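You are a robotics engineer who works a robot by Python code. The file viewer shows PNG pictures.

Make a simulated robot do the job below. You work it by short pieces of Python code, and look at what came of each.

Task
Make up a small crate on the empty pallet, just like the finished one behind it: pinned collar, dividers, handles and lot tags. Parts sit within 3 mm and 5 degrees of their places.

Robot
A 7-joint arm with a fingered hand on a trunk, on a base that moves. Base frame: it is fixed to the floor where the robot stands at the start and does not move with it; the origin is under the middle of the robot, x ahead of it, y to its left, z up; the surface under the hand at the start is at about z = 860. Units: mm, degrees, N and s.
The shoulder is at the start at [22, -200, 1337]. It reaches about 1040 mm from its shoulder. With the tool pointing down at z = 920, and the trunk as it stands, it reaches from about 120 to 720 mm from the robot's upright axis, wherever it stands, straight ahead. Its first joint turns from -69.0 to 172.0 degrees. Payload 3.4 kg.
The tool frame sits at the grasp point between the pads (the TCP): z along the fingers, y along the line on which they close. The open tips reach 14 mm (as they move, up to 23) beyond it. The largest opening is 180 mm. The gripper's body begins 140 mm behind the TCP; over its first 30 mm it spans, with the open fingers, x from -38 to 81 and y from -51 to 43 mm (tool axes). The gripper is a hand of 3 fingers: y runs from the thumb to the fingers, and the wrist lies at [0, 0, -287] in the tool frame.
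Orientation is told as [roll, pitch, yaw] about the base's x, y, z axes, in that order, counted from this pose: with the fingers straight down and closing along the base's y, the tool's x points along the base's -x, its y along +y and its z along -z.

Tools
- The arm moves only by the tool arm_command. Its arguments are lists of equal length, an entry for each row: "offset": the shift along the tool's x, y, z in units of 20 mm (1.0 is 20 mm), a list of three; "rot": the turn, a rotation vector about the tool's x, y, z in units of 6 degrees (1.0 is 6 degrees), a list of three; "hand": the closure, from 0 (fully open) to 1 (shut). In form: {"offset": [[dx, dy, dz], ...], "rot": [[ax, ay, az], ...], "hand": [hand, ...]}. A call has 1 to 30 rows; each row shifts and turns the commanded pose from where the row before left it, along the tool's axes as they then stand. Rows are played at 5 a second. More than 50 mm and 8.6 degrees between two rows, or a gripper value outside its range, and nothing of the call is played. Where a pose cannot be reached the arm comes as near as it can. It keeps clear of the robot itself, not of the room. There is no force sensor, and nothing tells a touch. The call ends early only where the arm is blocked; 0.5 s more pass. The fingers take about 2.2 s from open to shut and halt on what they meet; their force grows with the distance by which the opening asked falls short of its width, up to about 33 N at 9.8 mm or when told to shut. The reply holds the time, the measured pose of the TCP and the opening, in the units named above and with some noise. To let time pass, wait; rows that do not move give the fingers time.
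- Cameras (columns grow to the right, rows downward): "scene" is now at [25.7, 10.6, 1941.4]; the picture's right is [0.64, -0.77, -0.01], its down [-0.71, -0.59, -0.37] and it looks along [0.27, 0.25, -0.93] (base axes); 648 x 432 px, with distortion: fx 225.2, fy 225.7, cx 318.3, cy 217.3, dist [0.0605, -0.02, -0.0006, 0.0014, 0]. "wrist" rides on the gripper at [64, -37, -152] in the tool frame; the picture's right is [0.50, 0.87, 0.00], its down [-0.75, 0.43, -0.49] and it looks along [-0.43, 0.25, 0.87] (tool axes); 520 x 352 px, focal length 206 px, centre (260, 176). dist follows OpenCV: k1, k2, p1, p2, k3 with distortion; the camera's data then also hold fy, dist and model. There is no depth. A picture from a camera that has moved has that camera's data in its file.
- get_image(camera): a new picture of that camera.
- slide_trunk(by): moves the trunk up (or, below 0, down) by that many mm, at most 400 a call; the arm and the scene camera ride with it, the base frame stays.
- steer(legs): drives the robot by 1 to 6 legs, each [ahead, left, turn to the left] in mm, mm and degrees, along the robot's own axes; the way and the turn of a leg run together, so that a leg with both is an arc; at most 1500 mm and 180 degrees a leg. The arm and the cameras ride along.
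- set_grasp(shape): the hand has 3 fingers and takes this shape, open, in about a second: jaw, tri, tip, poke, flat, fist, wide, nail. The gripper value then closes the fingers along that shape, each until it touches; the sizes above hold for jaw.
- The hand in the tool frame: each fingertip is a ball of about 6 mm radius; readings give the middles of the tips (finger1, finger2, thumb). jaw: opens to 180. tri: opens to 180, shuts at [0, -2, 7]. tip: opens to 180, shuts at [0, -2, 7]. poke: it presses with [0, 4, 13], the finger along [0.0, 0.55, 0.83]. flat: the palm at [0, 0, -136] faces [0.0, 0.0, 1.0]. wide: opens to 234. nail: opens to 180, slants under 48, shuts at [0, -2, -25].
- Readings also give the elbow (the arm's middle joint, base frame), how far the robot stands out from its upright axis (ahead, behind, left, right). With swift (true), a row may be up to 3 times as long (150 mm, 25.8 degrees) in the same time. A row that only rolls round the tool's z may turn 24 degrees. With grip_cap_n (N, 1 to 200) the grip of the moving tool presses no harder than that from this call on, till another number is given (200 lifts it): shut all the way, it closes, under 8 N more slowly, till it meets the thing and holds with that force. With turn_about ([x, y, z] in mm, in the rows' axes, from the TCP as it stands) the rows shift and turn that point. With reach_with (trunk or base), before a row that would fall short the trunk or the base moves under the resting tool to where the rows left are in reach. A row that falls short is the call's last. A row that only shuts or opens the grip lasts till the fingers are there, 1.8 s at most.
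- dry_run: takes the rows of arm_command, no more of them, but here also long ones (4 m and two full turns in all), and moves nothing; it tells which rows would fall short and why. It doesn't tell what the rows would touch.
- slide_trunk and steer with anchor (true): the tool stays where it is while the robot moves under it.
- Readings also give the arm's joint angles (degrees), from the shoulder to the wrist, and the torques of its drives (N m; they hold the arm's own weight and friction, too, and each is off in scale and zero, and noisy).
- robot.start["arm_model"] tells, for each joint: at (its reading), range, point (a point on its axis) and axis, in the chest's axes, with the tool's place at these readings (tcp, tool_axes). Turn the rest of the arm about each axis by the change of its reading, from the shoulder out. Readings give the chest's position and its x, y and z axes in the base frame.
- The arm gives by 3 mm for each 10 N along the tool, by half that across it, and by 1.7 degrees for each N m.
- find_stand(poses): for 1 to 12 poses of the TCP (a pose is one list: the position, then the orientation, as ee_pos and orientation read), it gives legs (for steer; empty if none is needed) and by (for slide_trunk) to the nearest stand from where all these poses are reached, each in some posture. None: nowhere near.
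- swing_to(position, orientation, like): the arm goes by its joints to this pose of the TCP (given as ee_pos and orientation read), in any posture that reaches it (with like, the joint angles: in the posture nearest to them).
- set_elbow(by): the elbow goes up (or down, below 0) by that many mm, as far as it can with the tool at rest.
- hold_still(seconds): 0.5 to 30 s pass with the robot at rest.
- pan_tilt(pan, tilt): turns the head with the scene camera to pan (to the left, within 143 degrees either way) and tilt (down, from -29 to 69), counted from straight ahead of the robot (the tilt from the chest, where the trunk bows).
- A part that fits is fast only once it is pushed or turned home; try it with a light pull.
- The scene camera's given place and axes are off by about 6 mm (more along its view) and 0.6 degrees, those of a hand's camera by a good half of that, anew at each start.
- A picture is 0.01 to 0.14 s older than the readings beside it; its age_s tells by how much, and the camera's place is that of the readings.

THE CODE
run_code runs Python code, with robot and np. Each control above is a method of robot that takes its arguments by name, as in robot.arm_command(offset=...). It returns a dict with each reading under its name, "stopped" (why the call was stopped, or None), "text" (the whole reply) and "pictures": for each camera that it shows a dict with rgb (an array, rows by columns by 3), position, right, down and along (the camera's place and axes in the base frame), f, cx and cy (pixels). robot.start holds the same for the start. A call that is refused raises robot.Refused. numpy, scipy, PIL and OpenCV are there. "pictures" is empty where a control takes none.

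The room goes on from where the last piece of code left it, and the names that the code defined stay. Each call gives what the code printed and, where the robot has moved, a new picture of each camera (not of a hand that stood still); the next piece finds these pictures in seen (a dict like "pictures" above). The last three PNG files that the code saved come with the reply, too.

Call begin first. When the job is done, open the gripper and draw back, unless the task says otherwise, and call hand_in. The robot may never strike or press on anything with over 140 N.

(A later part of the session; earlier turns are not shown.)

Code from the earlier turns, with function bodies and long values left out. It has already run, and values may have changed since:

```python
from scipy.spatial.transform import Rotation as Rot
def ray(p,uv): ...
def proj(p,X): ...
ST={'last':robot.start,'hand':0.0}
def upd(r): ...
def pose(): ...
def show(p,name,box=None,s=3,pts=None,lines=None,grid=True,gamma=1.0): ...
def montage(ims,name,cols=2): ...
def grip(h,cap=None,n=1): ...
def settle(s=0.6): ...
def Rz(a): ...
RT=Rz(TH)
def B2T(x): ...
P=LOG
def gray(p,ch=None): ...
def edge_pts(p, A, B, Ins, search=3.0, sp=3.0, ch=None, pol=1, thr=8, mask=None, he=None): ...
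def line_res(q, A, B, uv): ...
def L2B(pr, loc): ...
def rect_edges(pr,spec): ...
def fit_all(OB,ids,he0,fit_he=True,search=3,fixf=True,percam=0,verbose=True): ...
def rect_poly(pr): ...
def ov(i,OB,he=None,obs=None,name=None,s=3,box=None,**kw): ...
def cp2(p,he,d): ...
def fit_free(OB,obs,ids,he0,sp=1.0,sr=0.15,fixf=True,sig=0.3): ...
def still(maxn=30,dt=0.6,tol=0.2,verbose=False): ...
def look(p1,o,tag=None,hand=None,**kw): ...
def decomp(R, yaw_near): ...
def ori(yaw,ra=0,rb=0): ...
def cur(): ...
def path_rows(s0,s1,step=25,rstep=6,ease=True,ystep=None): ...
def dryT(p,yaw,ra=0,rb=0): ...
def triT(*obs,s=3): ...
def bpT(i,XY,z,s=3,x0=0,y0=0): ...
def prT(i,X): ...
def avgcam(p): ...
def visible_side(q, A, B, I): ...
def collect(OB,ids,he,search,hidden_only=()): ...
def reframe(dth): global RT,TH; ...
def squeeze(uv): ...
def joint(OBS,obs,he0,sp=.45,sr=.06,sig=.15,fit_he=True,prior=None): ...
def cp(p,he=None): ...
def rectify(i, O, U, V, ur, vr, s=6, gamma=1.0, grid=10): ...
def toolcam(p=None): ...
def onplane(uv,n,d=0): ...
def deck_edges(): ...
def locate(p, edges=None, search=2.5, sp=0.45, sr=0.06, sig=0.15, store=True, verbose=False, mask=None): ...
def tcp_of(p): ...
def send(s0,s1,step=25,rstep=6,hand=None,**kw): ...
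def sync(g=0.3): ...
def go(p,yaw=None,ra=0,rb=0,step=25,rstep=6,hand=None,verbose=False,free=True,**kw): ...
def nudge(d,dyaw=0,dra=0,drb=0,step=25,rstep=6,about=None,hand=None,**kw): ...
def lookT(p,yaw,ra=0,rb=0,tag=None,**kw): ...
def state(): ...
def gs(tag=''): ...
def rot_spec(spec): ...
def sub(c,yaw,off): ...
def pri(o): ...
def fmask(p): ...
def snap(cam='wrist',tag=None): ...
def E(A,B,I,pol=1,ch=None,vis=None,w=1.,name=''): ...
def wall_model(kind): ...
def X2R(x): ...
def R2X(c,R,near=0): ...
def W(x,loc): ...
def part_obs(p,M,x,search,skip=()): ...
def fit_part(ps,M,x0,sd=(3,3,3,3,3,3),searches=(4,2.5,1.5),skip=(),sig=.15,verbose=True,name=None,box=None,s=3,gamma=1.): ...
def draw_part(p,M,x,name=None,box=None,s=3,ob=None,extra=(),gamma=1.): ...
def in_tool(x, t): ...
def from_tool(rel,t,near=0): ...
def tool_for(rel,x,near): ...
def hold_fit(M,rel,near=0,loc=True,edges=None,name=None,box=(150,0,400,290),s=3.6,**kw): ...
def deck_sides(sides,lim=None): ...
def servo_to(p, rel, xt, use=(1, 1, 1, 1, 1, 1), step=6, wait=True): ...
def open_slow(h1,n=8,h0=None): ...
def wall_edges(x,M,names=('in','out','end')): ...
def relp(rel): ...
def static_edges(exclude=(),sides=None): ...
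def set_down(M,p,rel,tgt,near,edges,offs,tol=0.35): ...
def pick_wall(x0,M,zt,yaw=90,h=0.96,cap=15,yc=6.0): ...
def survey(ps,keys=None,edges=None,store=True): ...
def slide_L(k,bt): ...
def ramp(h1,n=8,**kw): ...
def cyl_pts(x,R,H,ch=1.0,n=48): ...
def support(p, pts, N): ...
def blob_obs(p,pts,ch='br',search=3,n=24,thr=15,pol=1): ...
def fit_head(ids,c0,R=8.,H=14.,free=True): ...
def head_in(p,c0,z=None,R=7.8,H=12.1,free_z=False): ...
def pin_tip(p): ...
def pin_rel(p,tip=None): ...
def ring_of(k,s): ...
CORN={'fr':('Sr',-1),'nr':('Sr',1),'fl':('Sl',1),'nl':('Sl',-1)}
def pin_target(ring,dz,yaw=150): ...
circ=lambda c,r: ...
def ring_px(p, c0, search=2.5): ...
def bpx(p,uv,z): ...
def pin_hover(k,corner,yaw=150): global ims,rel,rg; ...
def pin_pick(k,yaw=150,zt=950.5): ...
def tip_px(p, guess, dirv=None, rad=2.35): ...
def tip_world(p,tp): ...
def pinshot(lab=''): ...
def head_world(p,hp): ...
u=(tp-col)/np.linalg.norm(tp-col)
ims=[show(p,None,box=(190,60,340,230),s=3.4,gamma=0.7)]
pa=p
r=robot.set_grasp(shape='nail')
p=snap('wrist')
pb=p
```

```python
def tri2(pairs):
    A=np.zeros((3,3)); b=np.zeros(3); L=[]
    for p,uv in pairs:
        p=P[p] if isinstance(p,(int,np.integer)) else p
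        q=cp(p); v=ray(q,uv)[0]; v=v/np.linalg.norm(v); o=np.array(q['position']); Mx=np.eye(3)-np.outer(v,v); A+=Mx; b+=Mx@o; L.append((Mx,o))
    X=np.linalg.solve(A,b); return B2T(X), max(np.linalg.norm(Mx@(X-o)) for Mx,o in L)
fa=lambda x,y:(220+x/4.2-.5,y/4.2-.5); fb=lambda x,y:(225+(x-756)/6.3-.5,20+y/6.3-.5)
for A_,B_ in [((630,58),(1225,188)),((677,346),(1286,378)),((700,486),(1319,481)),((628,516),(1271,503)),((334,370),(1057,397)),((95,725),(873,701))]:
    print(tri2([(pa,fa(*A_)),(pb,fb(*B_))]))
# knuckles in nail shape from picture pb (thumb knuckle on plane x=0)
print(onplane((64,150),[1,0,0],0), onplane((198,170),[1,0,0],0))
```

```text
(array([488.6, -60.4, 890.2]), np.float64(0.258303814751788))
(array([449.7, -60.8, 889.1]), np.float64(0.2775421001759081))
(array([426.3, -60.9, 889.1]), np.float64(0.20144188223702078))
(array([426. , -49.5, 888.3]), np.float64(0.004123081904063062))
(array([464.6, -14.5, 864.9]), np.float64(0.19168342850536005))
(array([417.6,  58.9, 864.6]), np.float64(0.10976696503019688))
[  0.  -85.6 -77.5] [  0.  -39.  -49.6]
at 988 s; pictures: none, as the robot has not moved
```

```python
col=bpx(pa,(247.5,168),868); tp=np.array([464.6,-14.5,864.8]); u=(tp-col)/np.linalg.norm(tp-col)
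yw=np.degrees(np.arctan2(u[1],u[0]))+180; ps=np.radians(yw); ty=np.array([-np.sin(ps),np.cos(ps),0])
g=col+29*u+2*ty; print(col,yw,g)
grip(0.89); 
print(dryT([g[0],g[1],843],yw))
go([g[0],g[1],930],yw,step=20,verbose=True)
p=snap('wrist'); ims=[show(p,None,s=1.5,gamma=0.7)]
go([g[0],g[1],870],yw,step=10,verbose=True)
p=snap('wrist'); ims.append(show(p,None,s=1.5,gamma=0.7))
montage(ims,'a.png',2)
show(p,'b.png',box=(190,60,340,230),s=5,gamma=0.7,pts=list(prT(p,[col,tp,col+29*u])))
```

```text
[420.9  51.4 868. ] 123.54106765610065 [435.2  26.2 866.8]
every row is in reach
t 991.0 [435.3  27.4 930.6 123.8   0.1   0.1] off [0.1 1.3 0.6 0.3 0.1 0.1] j [74, 63, -87, 109, -101, 82, 13]
t 993.9 [437.4  26.3 870.2 123.8   0.1   0.1] off [2.2 0.2 0.2 0.3 0.1 0.1] j [69, 61, -89, 105, -105, 76, 12]
at 994 s; pictures: scene, wrist, a.png, b.png
```

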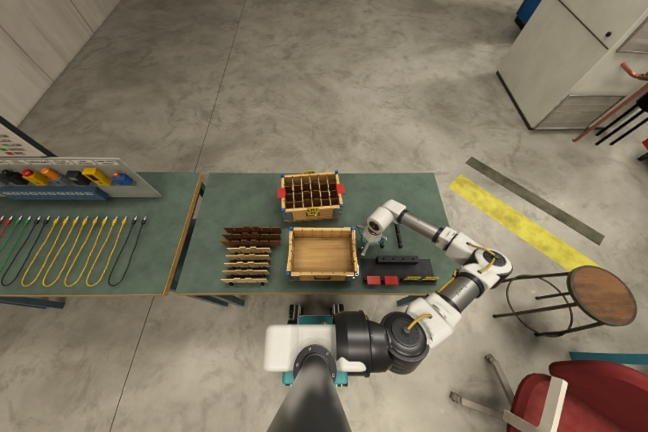

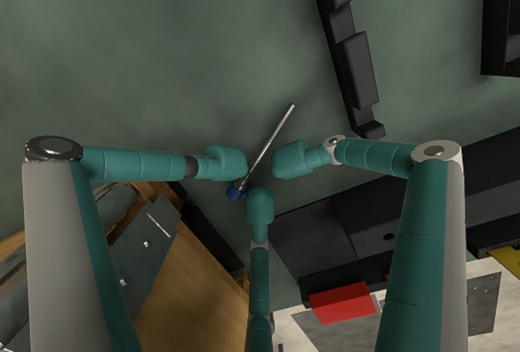

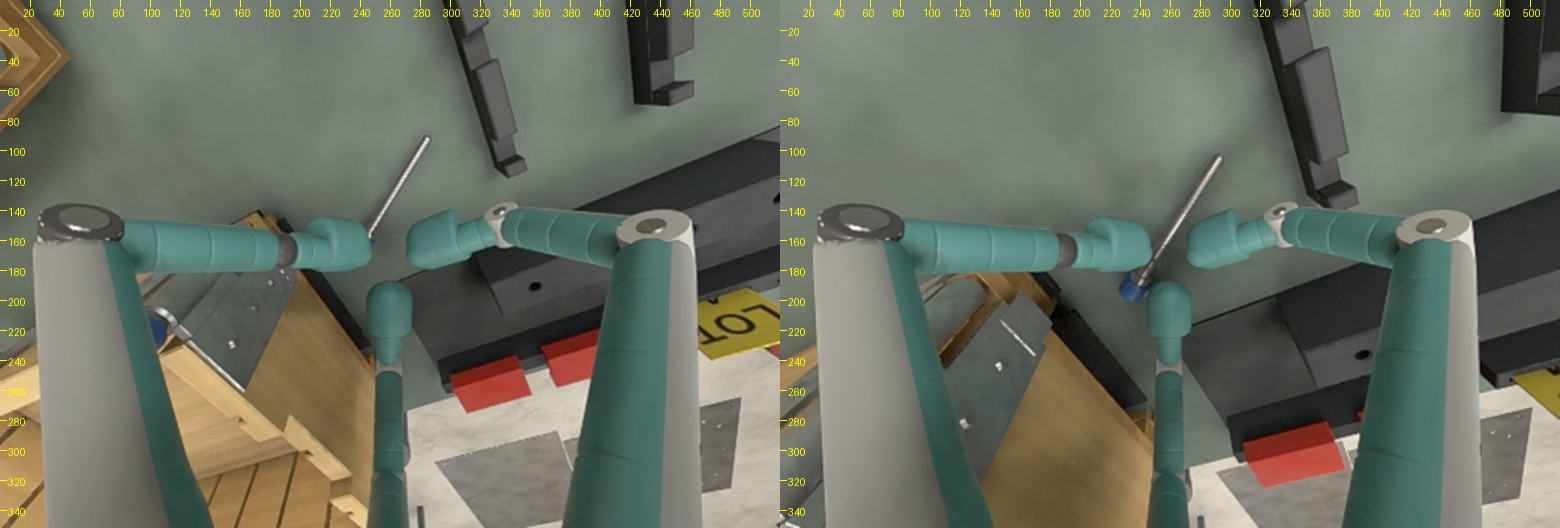

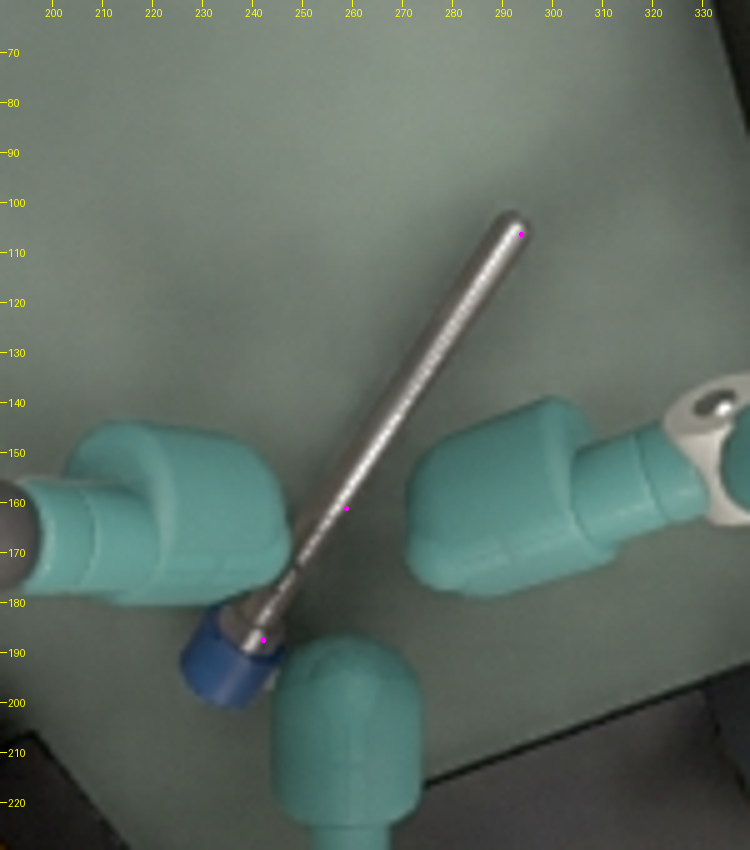

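```python
nudge([-0.5*ty[0],-0.5*ty[1],-16],step=5); still(); state()
t0=np.array(ST['last']['joint torques'])
for k in range(9):
    nudge([0,0,-1.5],step=5); settle(0.5); state()
    t=np.array(ST['last']['joint torques'])
    if abs(t[4]-t0[4])>0.25 or cur()[2]-ST['cmd'][2]>2.0: break
p=snap('wrist'); show(p,'b.png',box=(170,60,360,240),s=5,gamma=0.7)
```

```text
t 996.9 tcp [436.9  26.6 853.5 123.8   0.1   0.1] cmd [436.3  26.5 854.1 123.6   0.    0. ] w 19.9 tips [[14.0, 7.8, -24.7], [-14.2, 8.2, -24.9], [0.1, -17.1, -25.2]] tq [23.53, 4.75, 6.59, 4.21, 0.6, -0.02, 0.01]
t 998.0 tcp [435.9  27.  850.6 123.8   0.1   0.1] cmd [436.3  26.5 852.6 123.6   0.    0. ] w 19.9 tips [[14.0, 7.8, -24.7], [-14.2, 8.2, -24.9], [0.1, -17.1, -25.2]] tq [22.65, 4.61, 6.97, 4.54, 0.61, 0.01, 0.03]
t 998.9 tcp [435.5  27.1 851.  123.8   0.1   0.1] cmd [436.3  26.5 851.1 123.6   0.    0. ] w 19.9 tips [[14.0, 7.8, -24.7], [-14.2, 8.2, -24.9], [0.1, -17.1, -25.2]] tq [22.71, 4.7, 6.21, 4.4, 0.63, -0.01, 0.05]
t 999.8 tcp [436.3  26.9 849.5 123.8   0.1   0.1] cmd [436.3  26.5 849.6 123.6   0.    0. ] w 19.9 tips [[14.0, 7.8, -24.7], [-14.2, 8.2, -24.9], [0.1, -17.1, -25.2]] tq [22.58, 4.59, 6.76, 4.42, 0.62, -0.02, 0.05]
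t 1000.8 tcp [435.7  27.2 847.6 123.8   0.1   0.1] cmd [436.3  26.5 848.1 123.6   0.    0. ] w 19.9 tips [[14.0, 7.8, -24.7], [-14.2, 8.2, -24.9], [0.1, -17.1, -25.2]] tq [22.82, 4.54, 6.78, 4.17, 0.59, 0.04, 0.05]
t 1002.0 tcp [435.3  26.4 845.3 123.8   0.1   0.1] cmd [436.3  26.5 846.6 123.6   0.    0. ] w 19.9 tips [[14.0, 7.8, -24.7], [-14.2, 8.2, -24.9], [0.1, -17.1, -25.2]] tq [22.91, 4.21, 6.58, 4.58, 0.55, -0.02, 0.06]
t 1003.1 tcp [436.1  27.6 843.7 123.8   0.1   0.1] cmd [436.3  26.5 845.1 123.6   0.    0. ] w 19.9 tips [[14.0, 7.8, -24.7], [-14.2, 8.2, -24.9], [0.1, -17.1, -25.2]] tq [22.73, 4.71, 6.65, 4.56, 0.59, -0.01, 0.04]
t 1004.1 tcp [434.8  26.4 844.1 123.8   0.1   0.1] cmd [436.3  26.5 843.6 123.6   0.    0. ] w 19.9 tips [[14.0, 7.8, -24.7], [-14.2, 8.2, -24.9], [0.1, -17.1, -25.2]] tq [22.71, 4.66, 6.64, 4.7, 0.63, -0.03, 0.08]
t 1005.0 tcp [435.1  26.8 841.7 123.8   0.1   0.1] cmd [436.3  26.5 842.1 123.6   0.    0. ] w 20.1 tips [[14.0, 7.8, -24.7], [-14.2, 8.2, -24.9], [0.2, -16.4, -24.9]] tq [21.99, 5.3, 6.29, 4.74, 0.62, 0.08, 0.04]
t 1006.1 tcp [436.1  27.8 841.7 123.8   0.1  -0.1] cmd [436.3  26.5 840.6 123.6   0.    0. ] w 19.3 tips [[14.0, 7.8, -24.7], [-14.2, 8.2, -24.9], [-0.1, -14.9, -25.4]] tq [20.61, 5.64, 5.59, 4.05, 0.42, 0.23, 0.08]
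at 1006 s; pictures: scene, wrist, b.png
```

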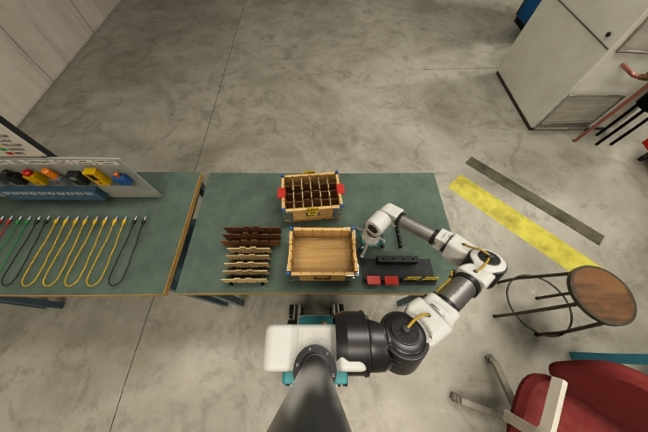

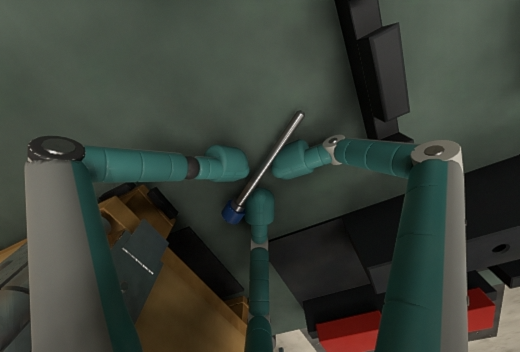

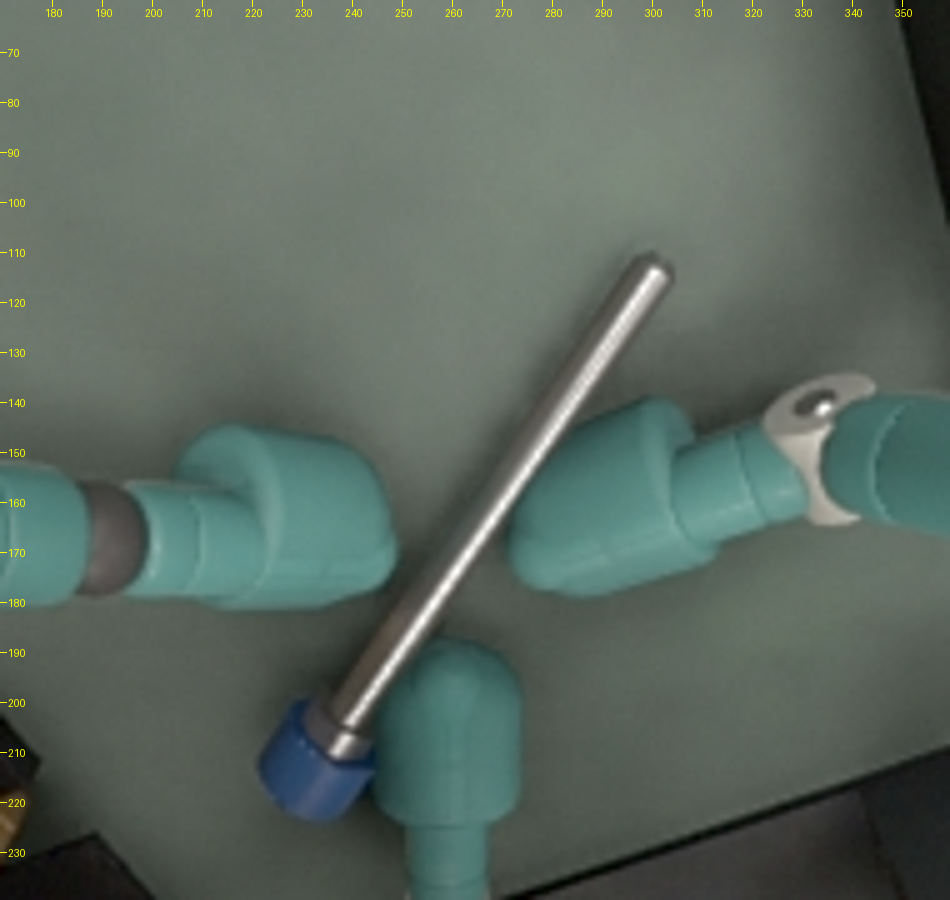

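```python
nudge([0,0,0.5],step=5)
grip(1.0,cap=5); settle(0.6); state()
p=snap('wrist'); ims=[show(p,None,box=(170,60,360,240),s=2.7,gamma=0.7)]
nudge([0,0,16],step=8); settle(0.8); state()
p=snap('wrist'); ims.append(show(p,None,box=(170,60,360,240),s=2.7,gamma=0.7))
settle(2); state()
p=snap('wrist'); ims.append(show(p,None,box=(170,60,360,240),s=2.7,gamma=0.7))
montage(ims,'a.png',3)
```

```text
t 1008.4 tcp [437.2  27.5 841.9 123.8   0.1   0.1] cmd [436.3  26.5 841.1 123.6   0.    0. ] w 7.5 tips [[4.9, 4.3, -24.8], [-5.4, 4.5, -26.5], [-0.3, -10.8, -26.2]] tq [20.86, 4.86, 5.27, 4.49, 0.58, 0.33, 0.02]
t 1010.1 tcp [436.9  28.8 857.1 123.8   0.1   0.1] cmd [436.3  26.5 857.1 123.6   0.    0. ] w 6.6 tips [[4.9, 4.3, -24.8], [-5.4, 4.5, -26.5], [-0.3, -10.8, -26.2]] tq [22.73, 4.36, 6.7, 4.83, 0.6, 0.04, 0.04]
t 1012.1 tcp [436.9  28.8 857.1 123.8   0.1   0.1] cmd [436.3  26.5 857.1 123.6   0.    0. ] w 6.4 tips [[4.9, 4.3, -24.8], [-5.4, 4.5, -26.5], [-0.3, -10.8, -26.2]] tq [22.81, 4.76, 6.91, 4.7, 0.58, -0.03, 0.1]
at 1012 s; pictures: scene, wrist, a.png
```

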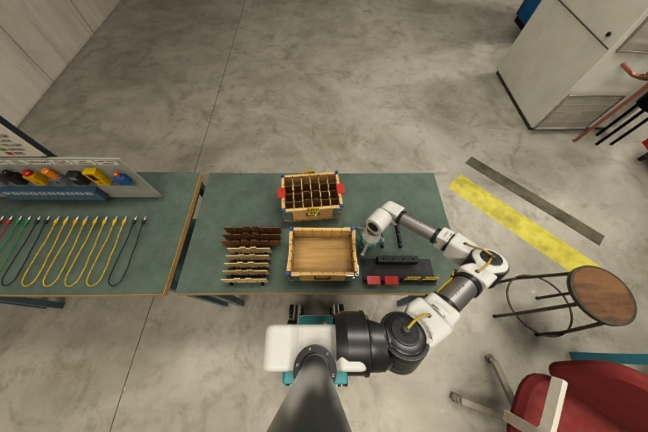

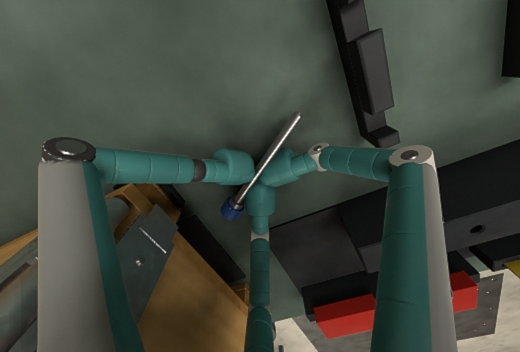

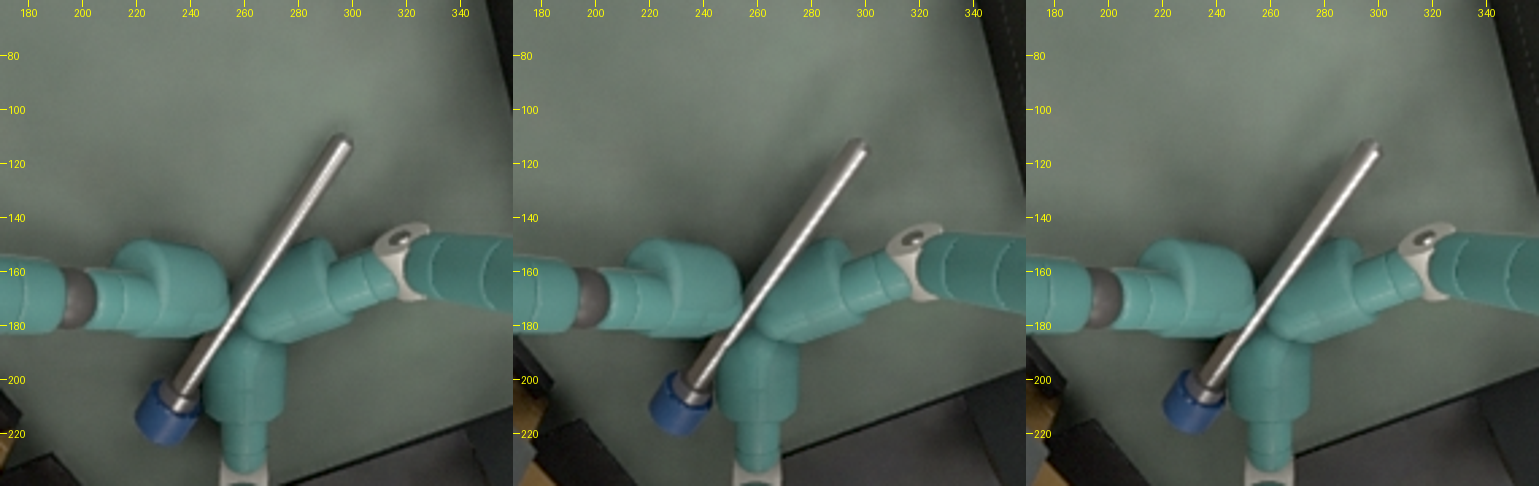

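```python
go([440,15,1010],124,step=8,verbose=True); gs()
p=snap('wrist'); ims=[show(p,None,box=(170,60,360,240),s=2.7,gamma=0.7)]
print(dryT([430,20,1080],90,90,0))
print(RT.T@ori(90,90,0))
montage(ims,'a.png',3)
```

```text
t 1017.6 [ 440.3   16.7 1010.5  123.8    0.1    0.1] off [ 0.3  1.7  0.5 -0.2  0.1  0.1] j [80, 65, -82, 110, -95, 90, 12]
 w 6.9 tips [[4.9, 4.3, -24.8], [-5.4, 4.5, -26.5], [-0.3, -10.8, -26.2]]
every row is in reach
[[-0. -1.  0.]
 [-0. -0.  1.]
 [-1.  0. -0.]]
at 1018 s; pictures: scene, wrist, a.png
```

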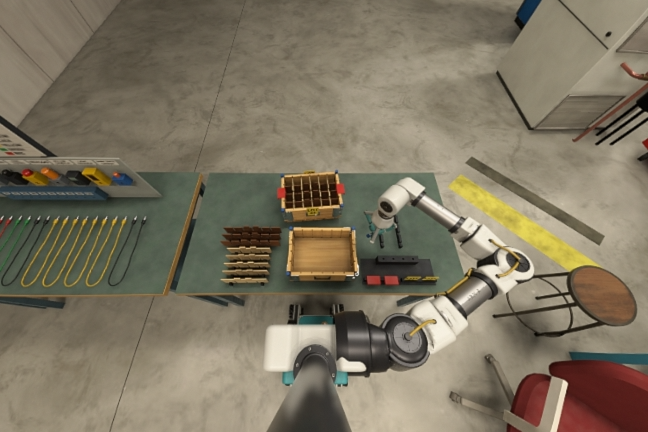

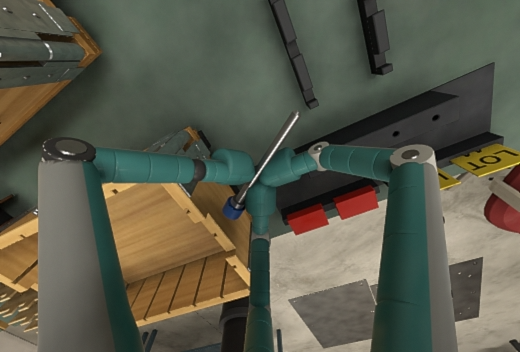

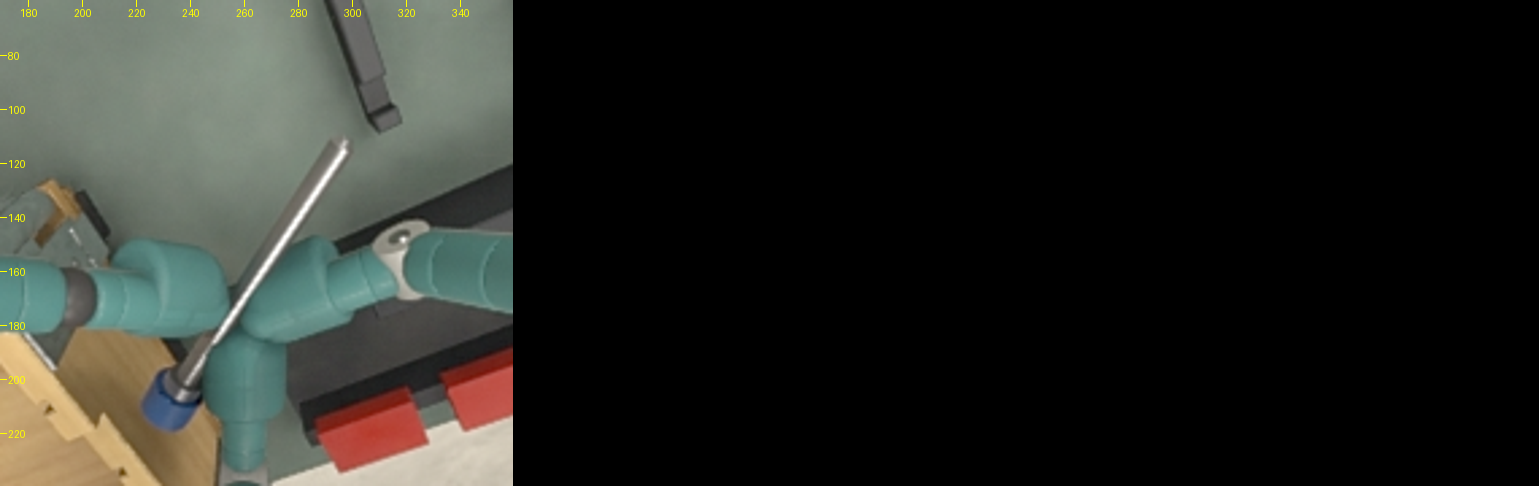

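```python
go([435,15,1050],107,45,0,step=8,rstep=2.5,verbose=True); gs()
p=snap('wrist'); ims=[show(p,None,box=(170,60,360,240),s=2.7,gamma=0.7)]
if ST['last']['grip_width']>3:
    go([425,20,1070],90,90,0,step=8,rstep=2.5,verbose=True); gs()
    p=snap('wrist'); ims.append(show(p,None,box=(170,60,360,240),s=2.7,gamma=0.7))
montage(ims,'a.png',2)
print(ST['last']['elbow'])
```

```text
t 1023.6 [ 434.2   15.3 1048.4  106.9   44.7   -0.3] off [-0.8  0.3 -1.6 -0.1 -0.3 -0.3] j [63, 83, -78, 99, -50, 68, -15]
 w 6.9 tips [[4.9, 4.3, -24.8], [-5.4, 4.5, -26.5], [-0.3, -10.8, -26.2]]
t 1029.0 [ 423.9   19.9 1067.4   90.5   90.1    0.3] off [-1.1 -0.1 -2.6  0.5  0.1  0.3] j [46, 76, -86, 86, -1, 81, -40]
 w 6.9 tips [[5.7, 3.3, -26.2], [-5.4, 4.5, -26.5], [-0.3, -10.8, -26.2]]
[139.8, -268.2, 1250.9]
at 1029 s; pictures: scene, wrist, a.png
```

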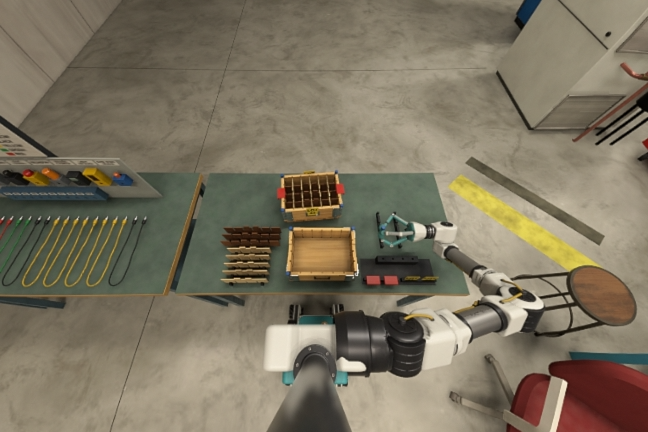

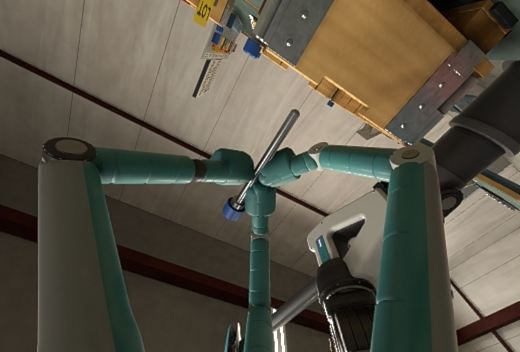

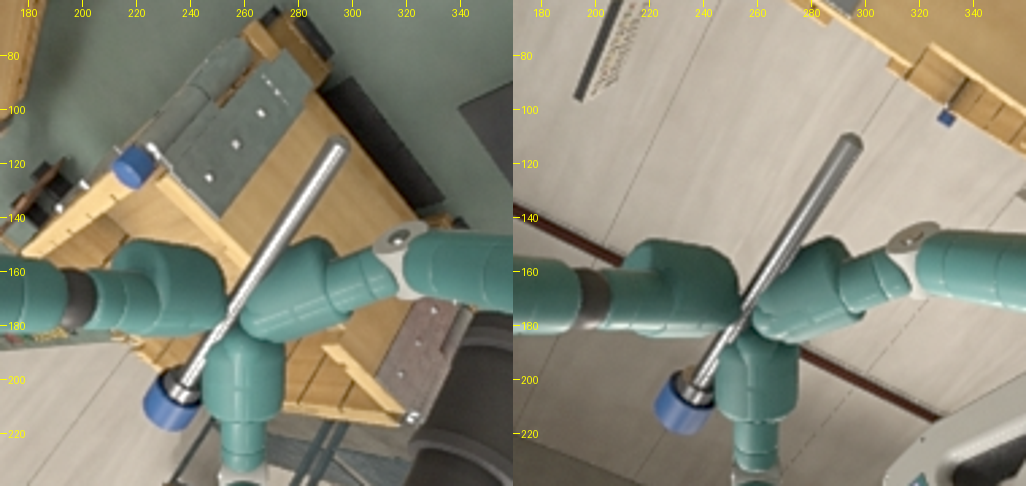

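```python
for i in range(262,len(P)): print(i, np.round(tcp_of(P[i]),1)) if P[i]['rgb'].shape[0]==352 else None
pc=p
montage([show(P[266],None,box=(215,100,315,230),s=7.5,gamma=0.7),show(pc,None,box=(215,100,315,230),s=7.5,gamma=0.7)],'a.png',2)
```

```text
262 [428.6  35.7 884.8 124.8   0.   -0.1]
263 [ 433.4   20.3 1049.1  124.8   -0.    -0.1]
264 [435.1  27.6 930.4 123.8   0.1   0.1]
265 [436.8  26.8 869.6 123.8   0.1   0.1]
266 [436.3  27.6 841.4 123.8   0.1  -0.1]
267 [437.   27.8 841.  123.8   0.    0.1]
268 [436.8  28.8 856.9 123.8   0.1   0.1]
269 [436.8  28.8 856.9 123.8   0.1   0.1]
270 [ 439.8   16.6 1010.2  123.7    0.1    0. ]
271 [ 433.9   15.4 1048.6  106.9   44.7   -0.3]
272 [ 424.5   20.1 1067.9   90.5   90.1    0.4]
at 1029 s; pictures: a.png
```

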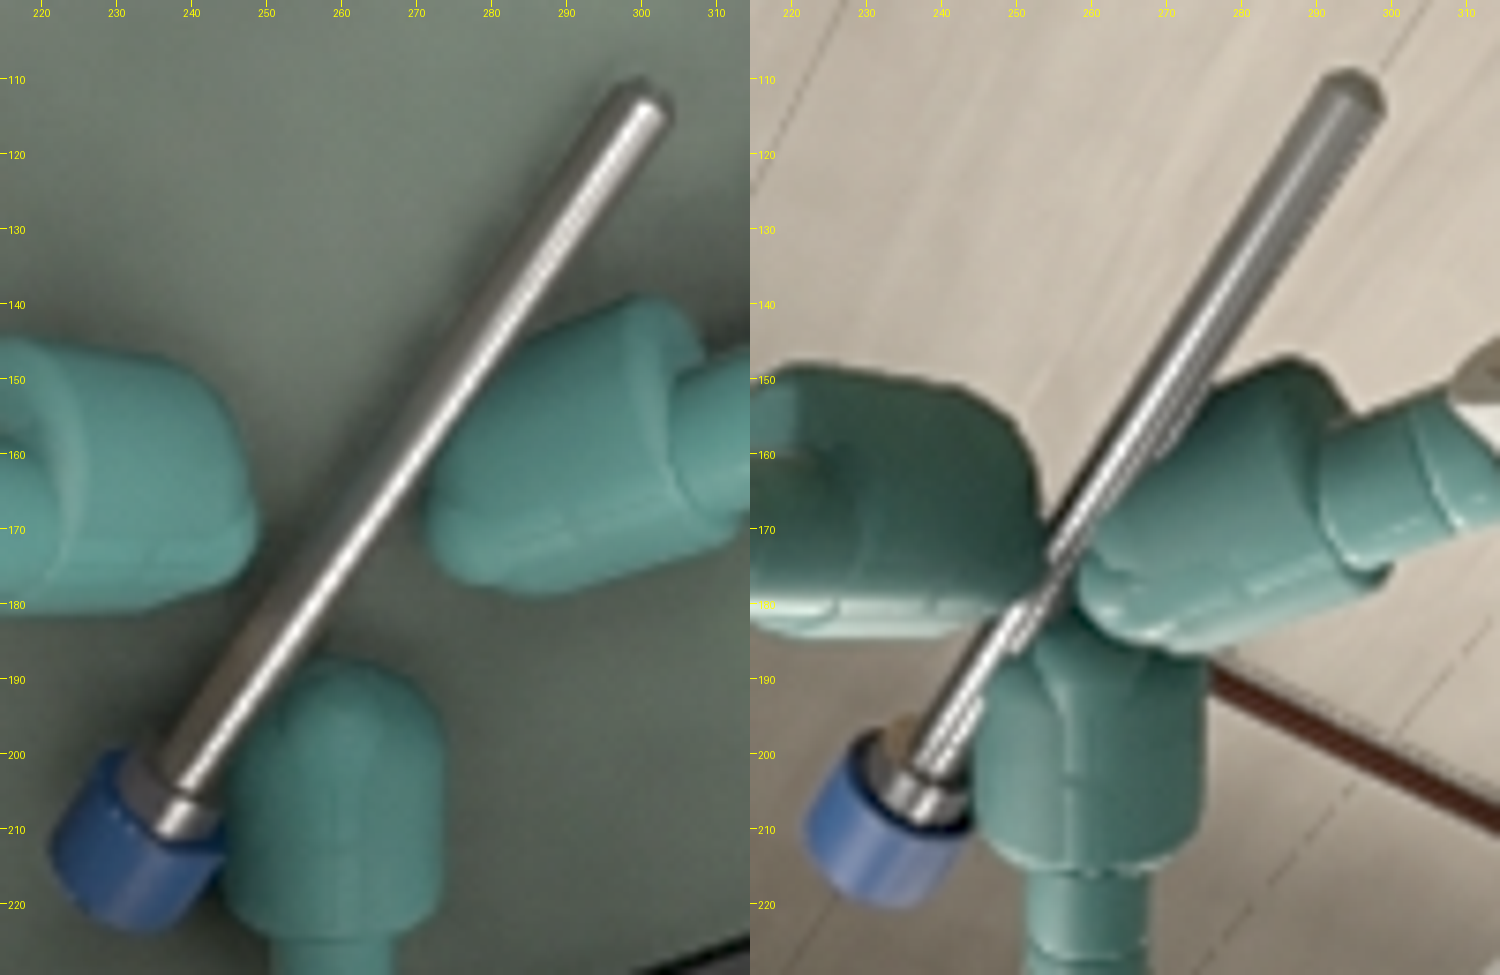

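```python
from scipy.ndimage import map_coordinates
fa=lambda x,y:(215+x/7.5-.5,100+y/7.5-.5)
T0=onplane(fa(640,111),[0,0,1],-21.7); H0=onplane(fa(133,848),[0,0,1],-26.2); print(T0,H0,np.linalg.norm(T0-H0))
L0=np.linalg.norm(T0-H0)
tpx=fa(599,103); hpx=fa(136,826)
for zg in (-26,-28,-30,-32):
    best=None
    for zt in np.arange(-45,-10,0.1):
        T1=onplane(tpx,[0,0,1],zt)
        # head z so that line passes zg at x=0
        zh=zg
        for it in range(5):
            H1=onplane(hpx,[0,0,1],zh); zh=zg+(zt-zg)*H1[0]/T1[0]
        e=abs(np.linalg.norm(T1-H1)-L0)
        if best is None or e<best[0]: best=(e,T1,H1)
    print(zg,np.round(best[1],1),np.round(best[2],1),round(best[0],2))
# widths
def width(p,c,d,ch=None):
    im=p['rgb'].astype(float); n=np.array([-d[1],d[0]]); ts=np.arange(-9,9.01,0.1); prof=0
    for s in np.arange(-3,3.1,1):
        xy=np.array(c)+s*d+ts[:,None]*n
        prof=prof+np.stack([map_coordinates(im[...,k],[xy[:,1],xy[:,0]],order=1) for k in range(3)],1)
    return ts,prof/7
import matplotlib
```

```text
[ 50.3  -0.3 -21.7] [-36.4  -2.9 -26.2] 86.85911727447301
-26 [ 50.1  -5.8 -30.4] [-36.4  -3.1 -22.8] 0.02
-28 [ 50.5  -6.7 -34.1] [-35.7  -3.3 -23.7] 0.03
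-30 [ 50.9  -7.6 -37.7] [-34.9  -3.6 -24.7] 0.0
-32 [ 51.3  -8.5 -41.3] [-34.   -3.8 -25.8] 0.02
Traceback (most recent call last):
  File "code110", line 24, in <module>
    import matplotlib
ModuleNotFoundError: No module named 'matplotlib'
at 1029 s; pictures: none, as the robot has not moved
```

```python
print(dryT([400,40,1120],180,90,0))
go([400,40,1120],180,90,0,step=8,rstep=4,verbose=True); gs()
scs=[snap('scene') for k in range(3)]; p=snap('wrist')
sc=dict(scs[0]); sc['rgb']=np.mean([s['rgb'] for s in scs],0).astype(np.uint8)
pos,R=pose(); 
def tool2B(X): pos,R=pose(); return pos+np.array(X,float)@R.T
pts=proj(sc,tool2B([[50,-5,-28.5],[-36,-3,-22.5],[0,0,-25]]))
print(pts)
c=pts[2]
montage([show(sc,None,box=(c[0]-30,c[1]-30,c[0]+30,c[1]+30),s=12,pts=list(pts)),show(p,None,box=(215,100,315,230),s=5.5,gamma=0.7)],'a.png',2)
```

```text
every row is in reach
t 1035.2 [ 399.7   38.3 1121.   180.1   90.2    0.3] off [-0.3 -1.7  1.   0.1  0.2  0.3] j [44, 84, -80, 98, -1, 76, -126]
 w 6.8 tips [[5.7, 3.3, -26.2], [-5.4, 4.5, -26.5], [-0.3, -10.8, -26.2]]
[[384.2 223.9]
 [385.7 244.2]
 [384.8 235.9]]
at 1035 s; pictures: scene, wrist, a.png
```

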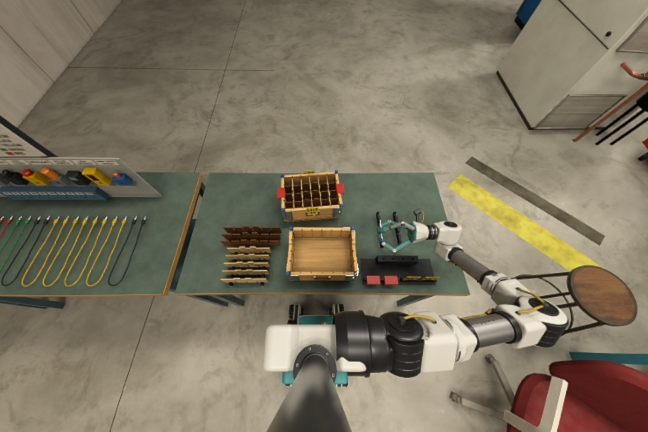

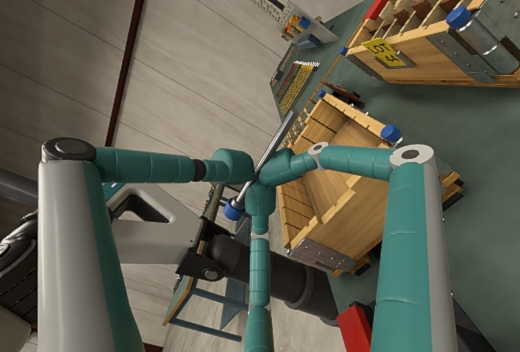

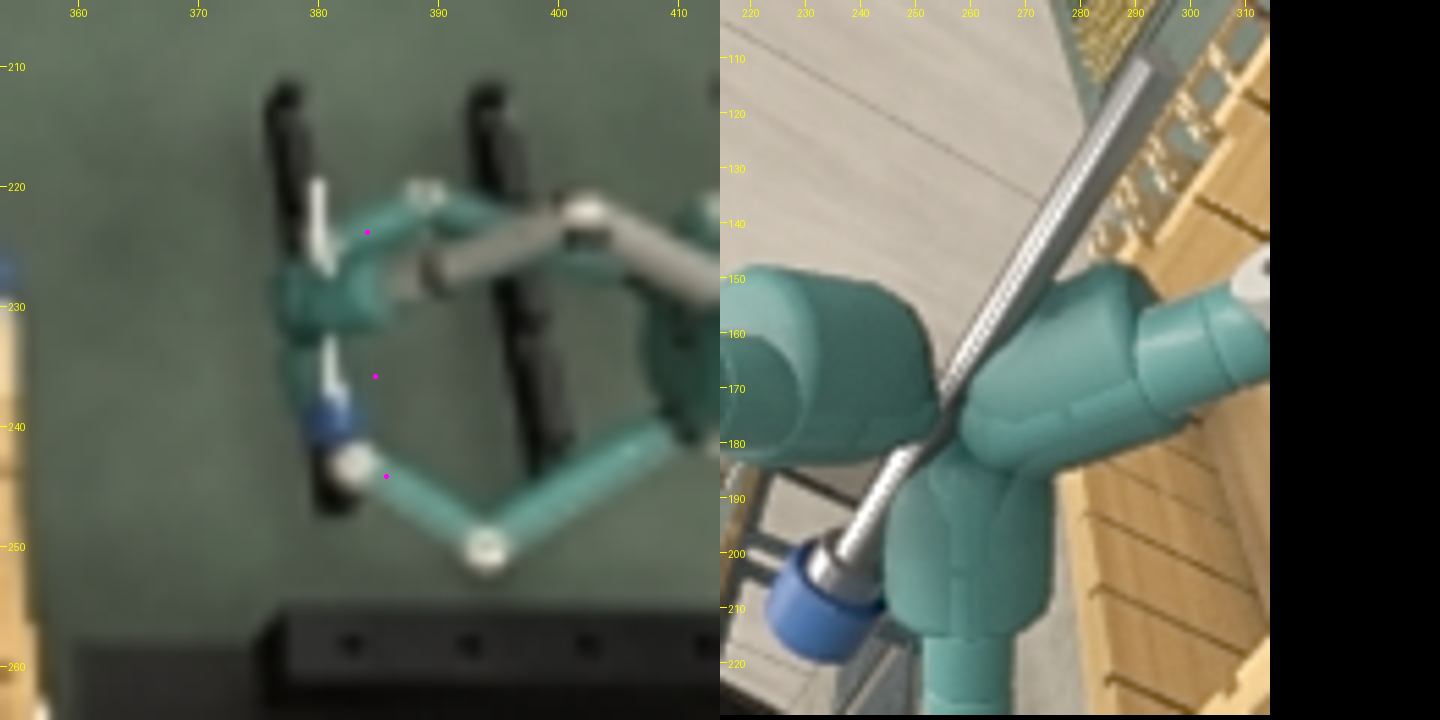

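```python
pw=p
rg=np.array(ring_of(*CORN['nr'])); print(rg)
def Rt(s): return RT.T@ori(*s[3:])
def pin_pose(tipT,Rw,tip_tool): 
    y,t=decomp(RT@Rw,ST['yaw']); return np.r_[np.array(tipT)-Rw@tip_tool,y,t]
tipT_=onplane((293.8,112.3),[0,0,1],-29.0); headT_=onplane((232.6,209.6),[0,0,1],-22.5); print(tipT_,headT_)
d=(tipT_-headT_)/np.linalg.norm(tipT_-headT_)
Rn=RT.T@ori(90,90,0); dw=Rn@d; ax=np.cross(dw,[0,0,-1]); Rw=Rot.from_rotvec(ax*0.75).as_matrix()@Rn
ST['yaw']=90; s=pin_pose([rg[0],rg[1],rg[2]+33],Rw,tipT_); ST['yaw']=180; print(s, Rw@d)
go([380,60,1110],s[3],s[4],s[5],step=8,rstep=4,verbose=True); gs()
print(dryT(s[:3],*s[3:]))
go([s[0],s[1],1100],*s[3:],step=8,verbose=True); gs()
p0=snap('wrist')
go(s[:3],*s[3:],step=6,verbose=True); gs()
p=snap('wrist')
show(p,'a.png',s=3,pts=list(prT(p,[rg])),gamma=0.8)
show(pw,'b.png',box=(250,200,350,300),s=8,pts=list(prT(pw,[rg])),gamma=0.8)
```

```text
[264.9 105.6 993.4]
[ 50.2  -6.  -29. ] [-36.6  -3.  -22.5]
[ 260.2  131.8 1078.3   88.5   93.2   -0.1] [ 0. -0. -1.]
t 1041.2 [ 379.8   59.9 1110.1   88.4   92.7   -0.4] off [-0.2 -0.1  0.1 -0.  -0.5 -0.3] j [42, 84, -84, 102, 1, 73, -41]
 w 6.8 tips [[5.7, 3.3, -26.2], [-5.4, 4.5, -26.5], [-0.3, -10.8, -26.2]]
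every row is in reach
t 1046.1 [ 260.6  130.3 1099.7   88.7   93.2    0.1] off [ 0.4 -1.4 -0.3  0.2  0.   0.2] j [33, 93, -89, 124, 2, 61, -56]
 w 6.8 tips [[5.7, 3.3, -26.2], [-5.4, 4.5, -26.5], [-0.3, -10.8, -26.2]]
t 1048.4 [ 261.   130.1 1078.2   88.4   93.3   -0.2] off [ 0.8 -1.7 -0.1 -0.1  0.1 -0.2] j [32, 90, -90, 121, 2, 62, -58]
 w 6.8 tips [[5.7, 3.3, -26.2], [-5.4, 4.5, -26.5], [-0.3, -10.8, -26.2]]
at 1048 s; pictures: scene, wrist, a.png, b.png
```

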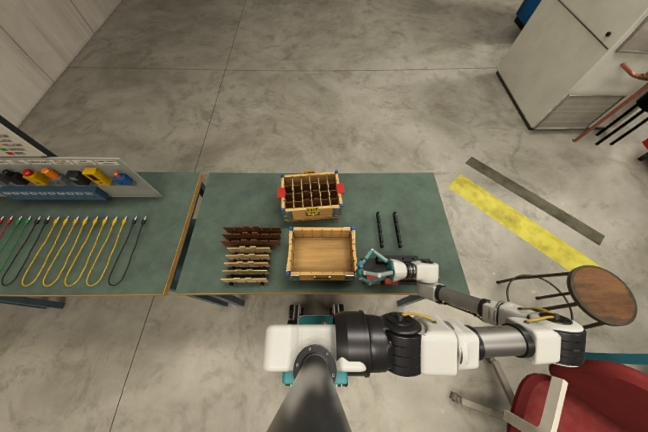

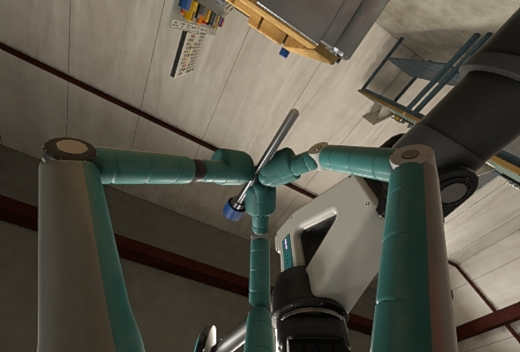

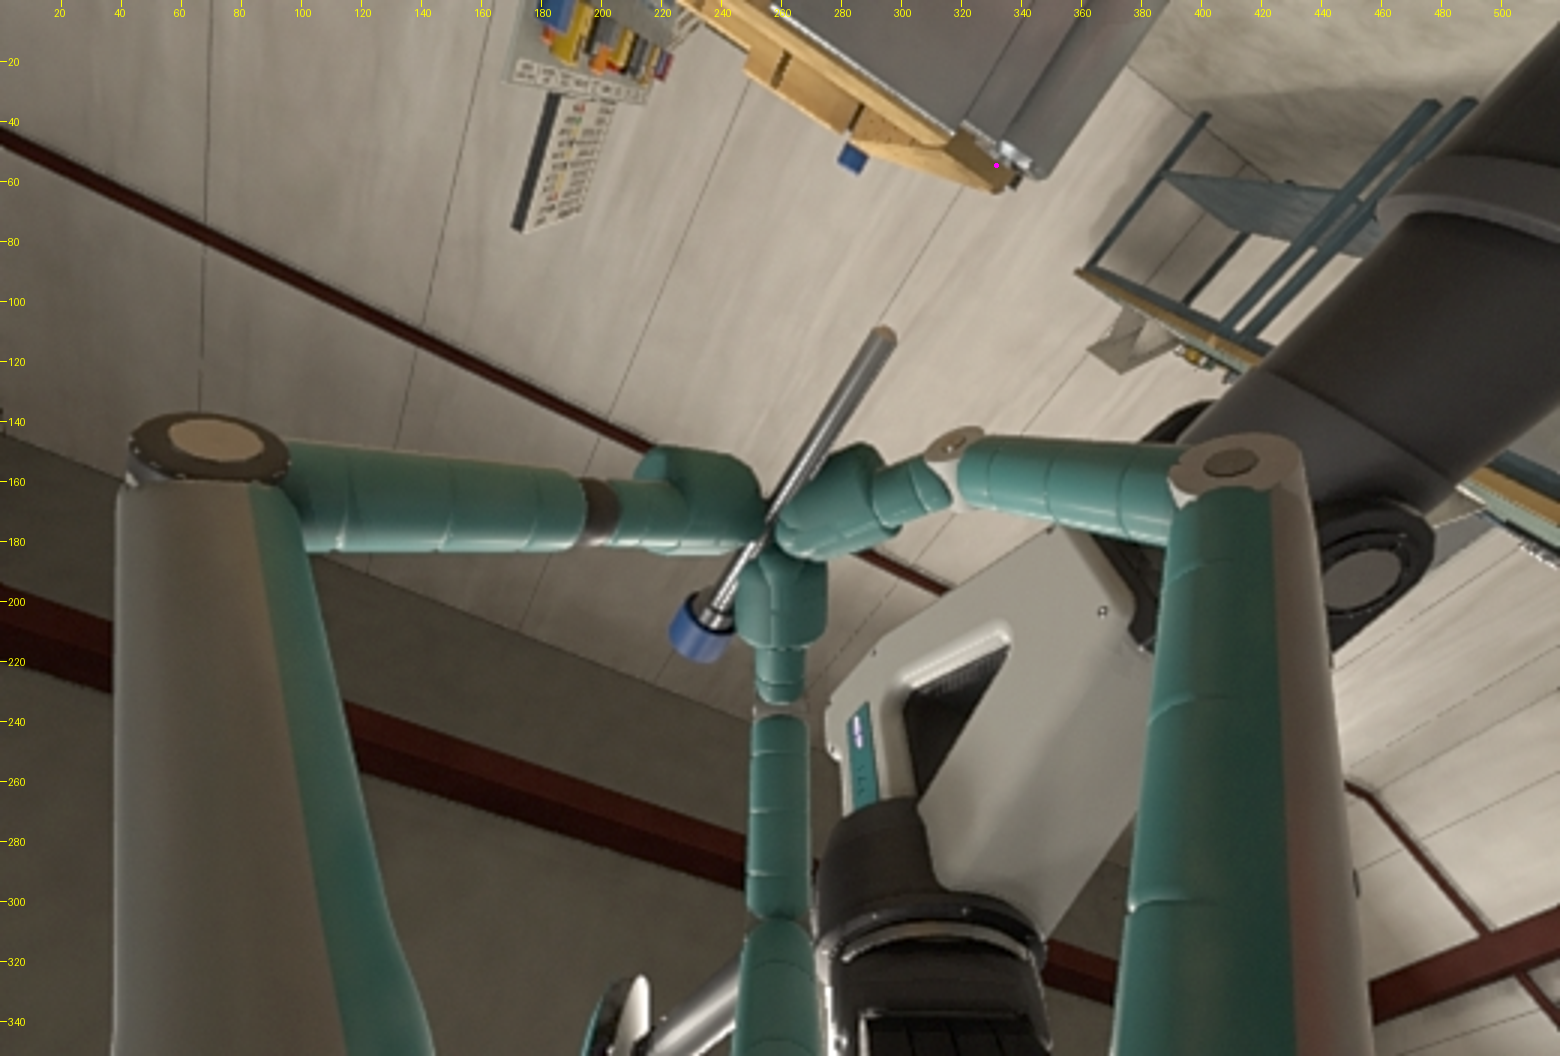

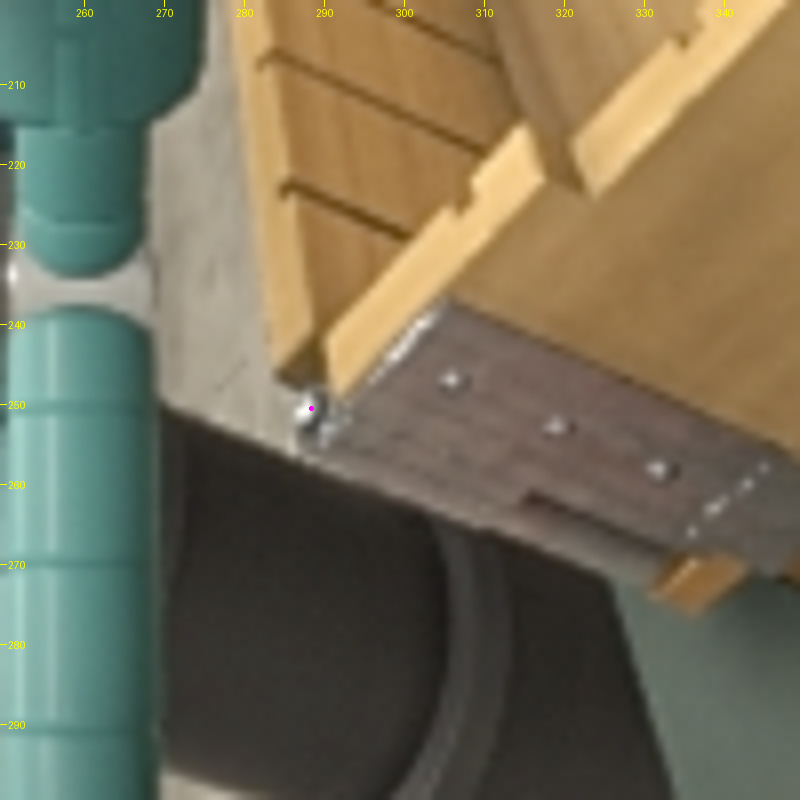

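```python
def circ3(c,r,n=36):
    t=np.linspace(0,2*np.pi,n+1); return np.array(c)+np.c_[r*np.cos(t),r*np.sin(t),0*t]
def ringview(p,rg,s=9,hw=38,r=8.5):
    c=prT(p,[rg])[0]
    L=[prT(p,circ3(rg,r)),prT(p,circ3(rg-[0,0,40],r))]
    return show(p,None,box=(c[0]-hw,c[1]-hw,c[0]+hw,c[1]+hw),s=s,gamma=0.7,lines=L,pts=[c]), show(p,None,box=(c[0]-hw,c[1]-hw,c[0]+hw,c[1]+hw),s=s,gamma=0.7)
montage(list(ringview(p0,rg))+list(ringview(p,rg)),'a.png',2)
print(tcp_of(p0),tcp_of(p))
```

```text
[ 260.6  130.9 1100.2   88.6   93.3    0.1] [ 261.1  130.5 1078.4   88.5   93.3   -0.1]
at 1048 s; pictures: a.png
```

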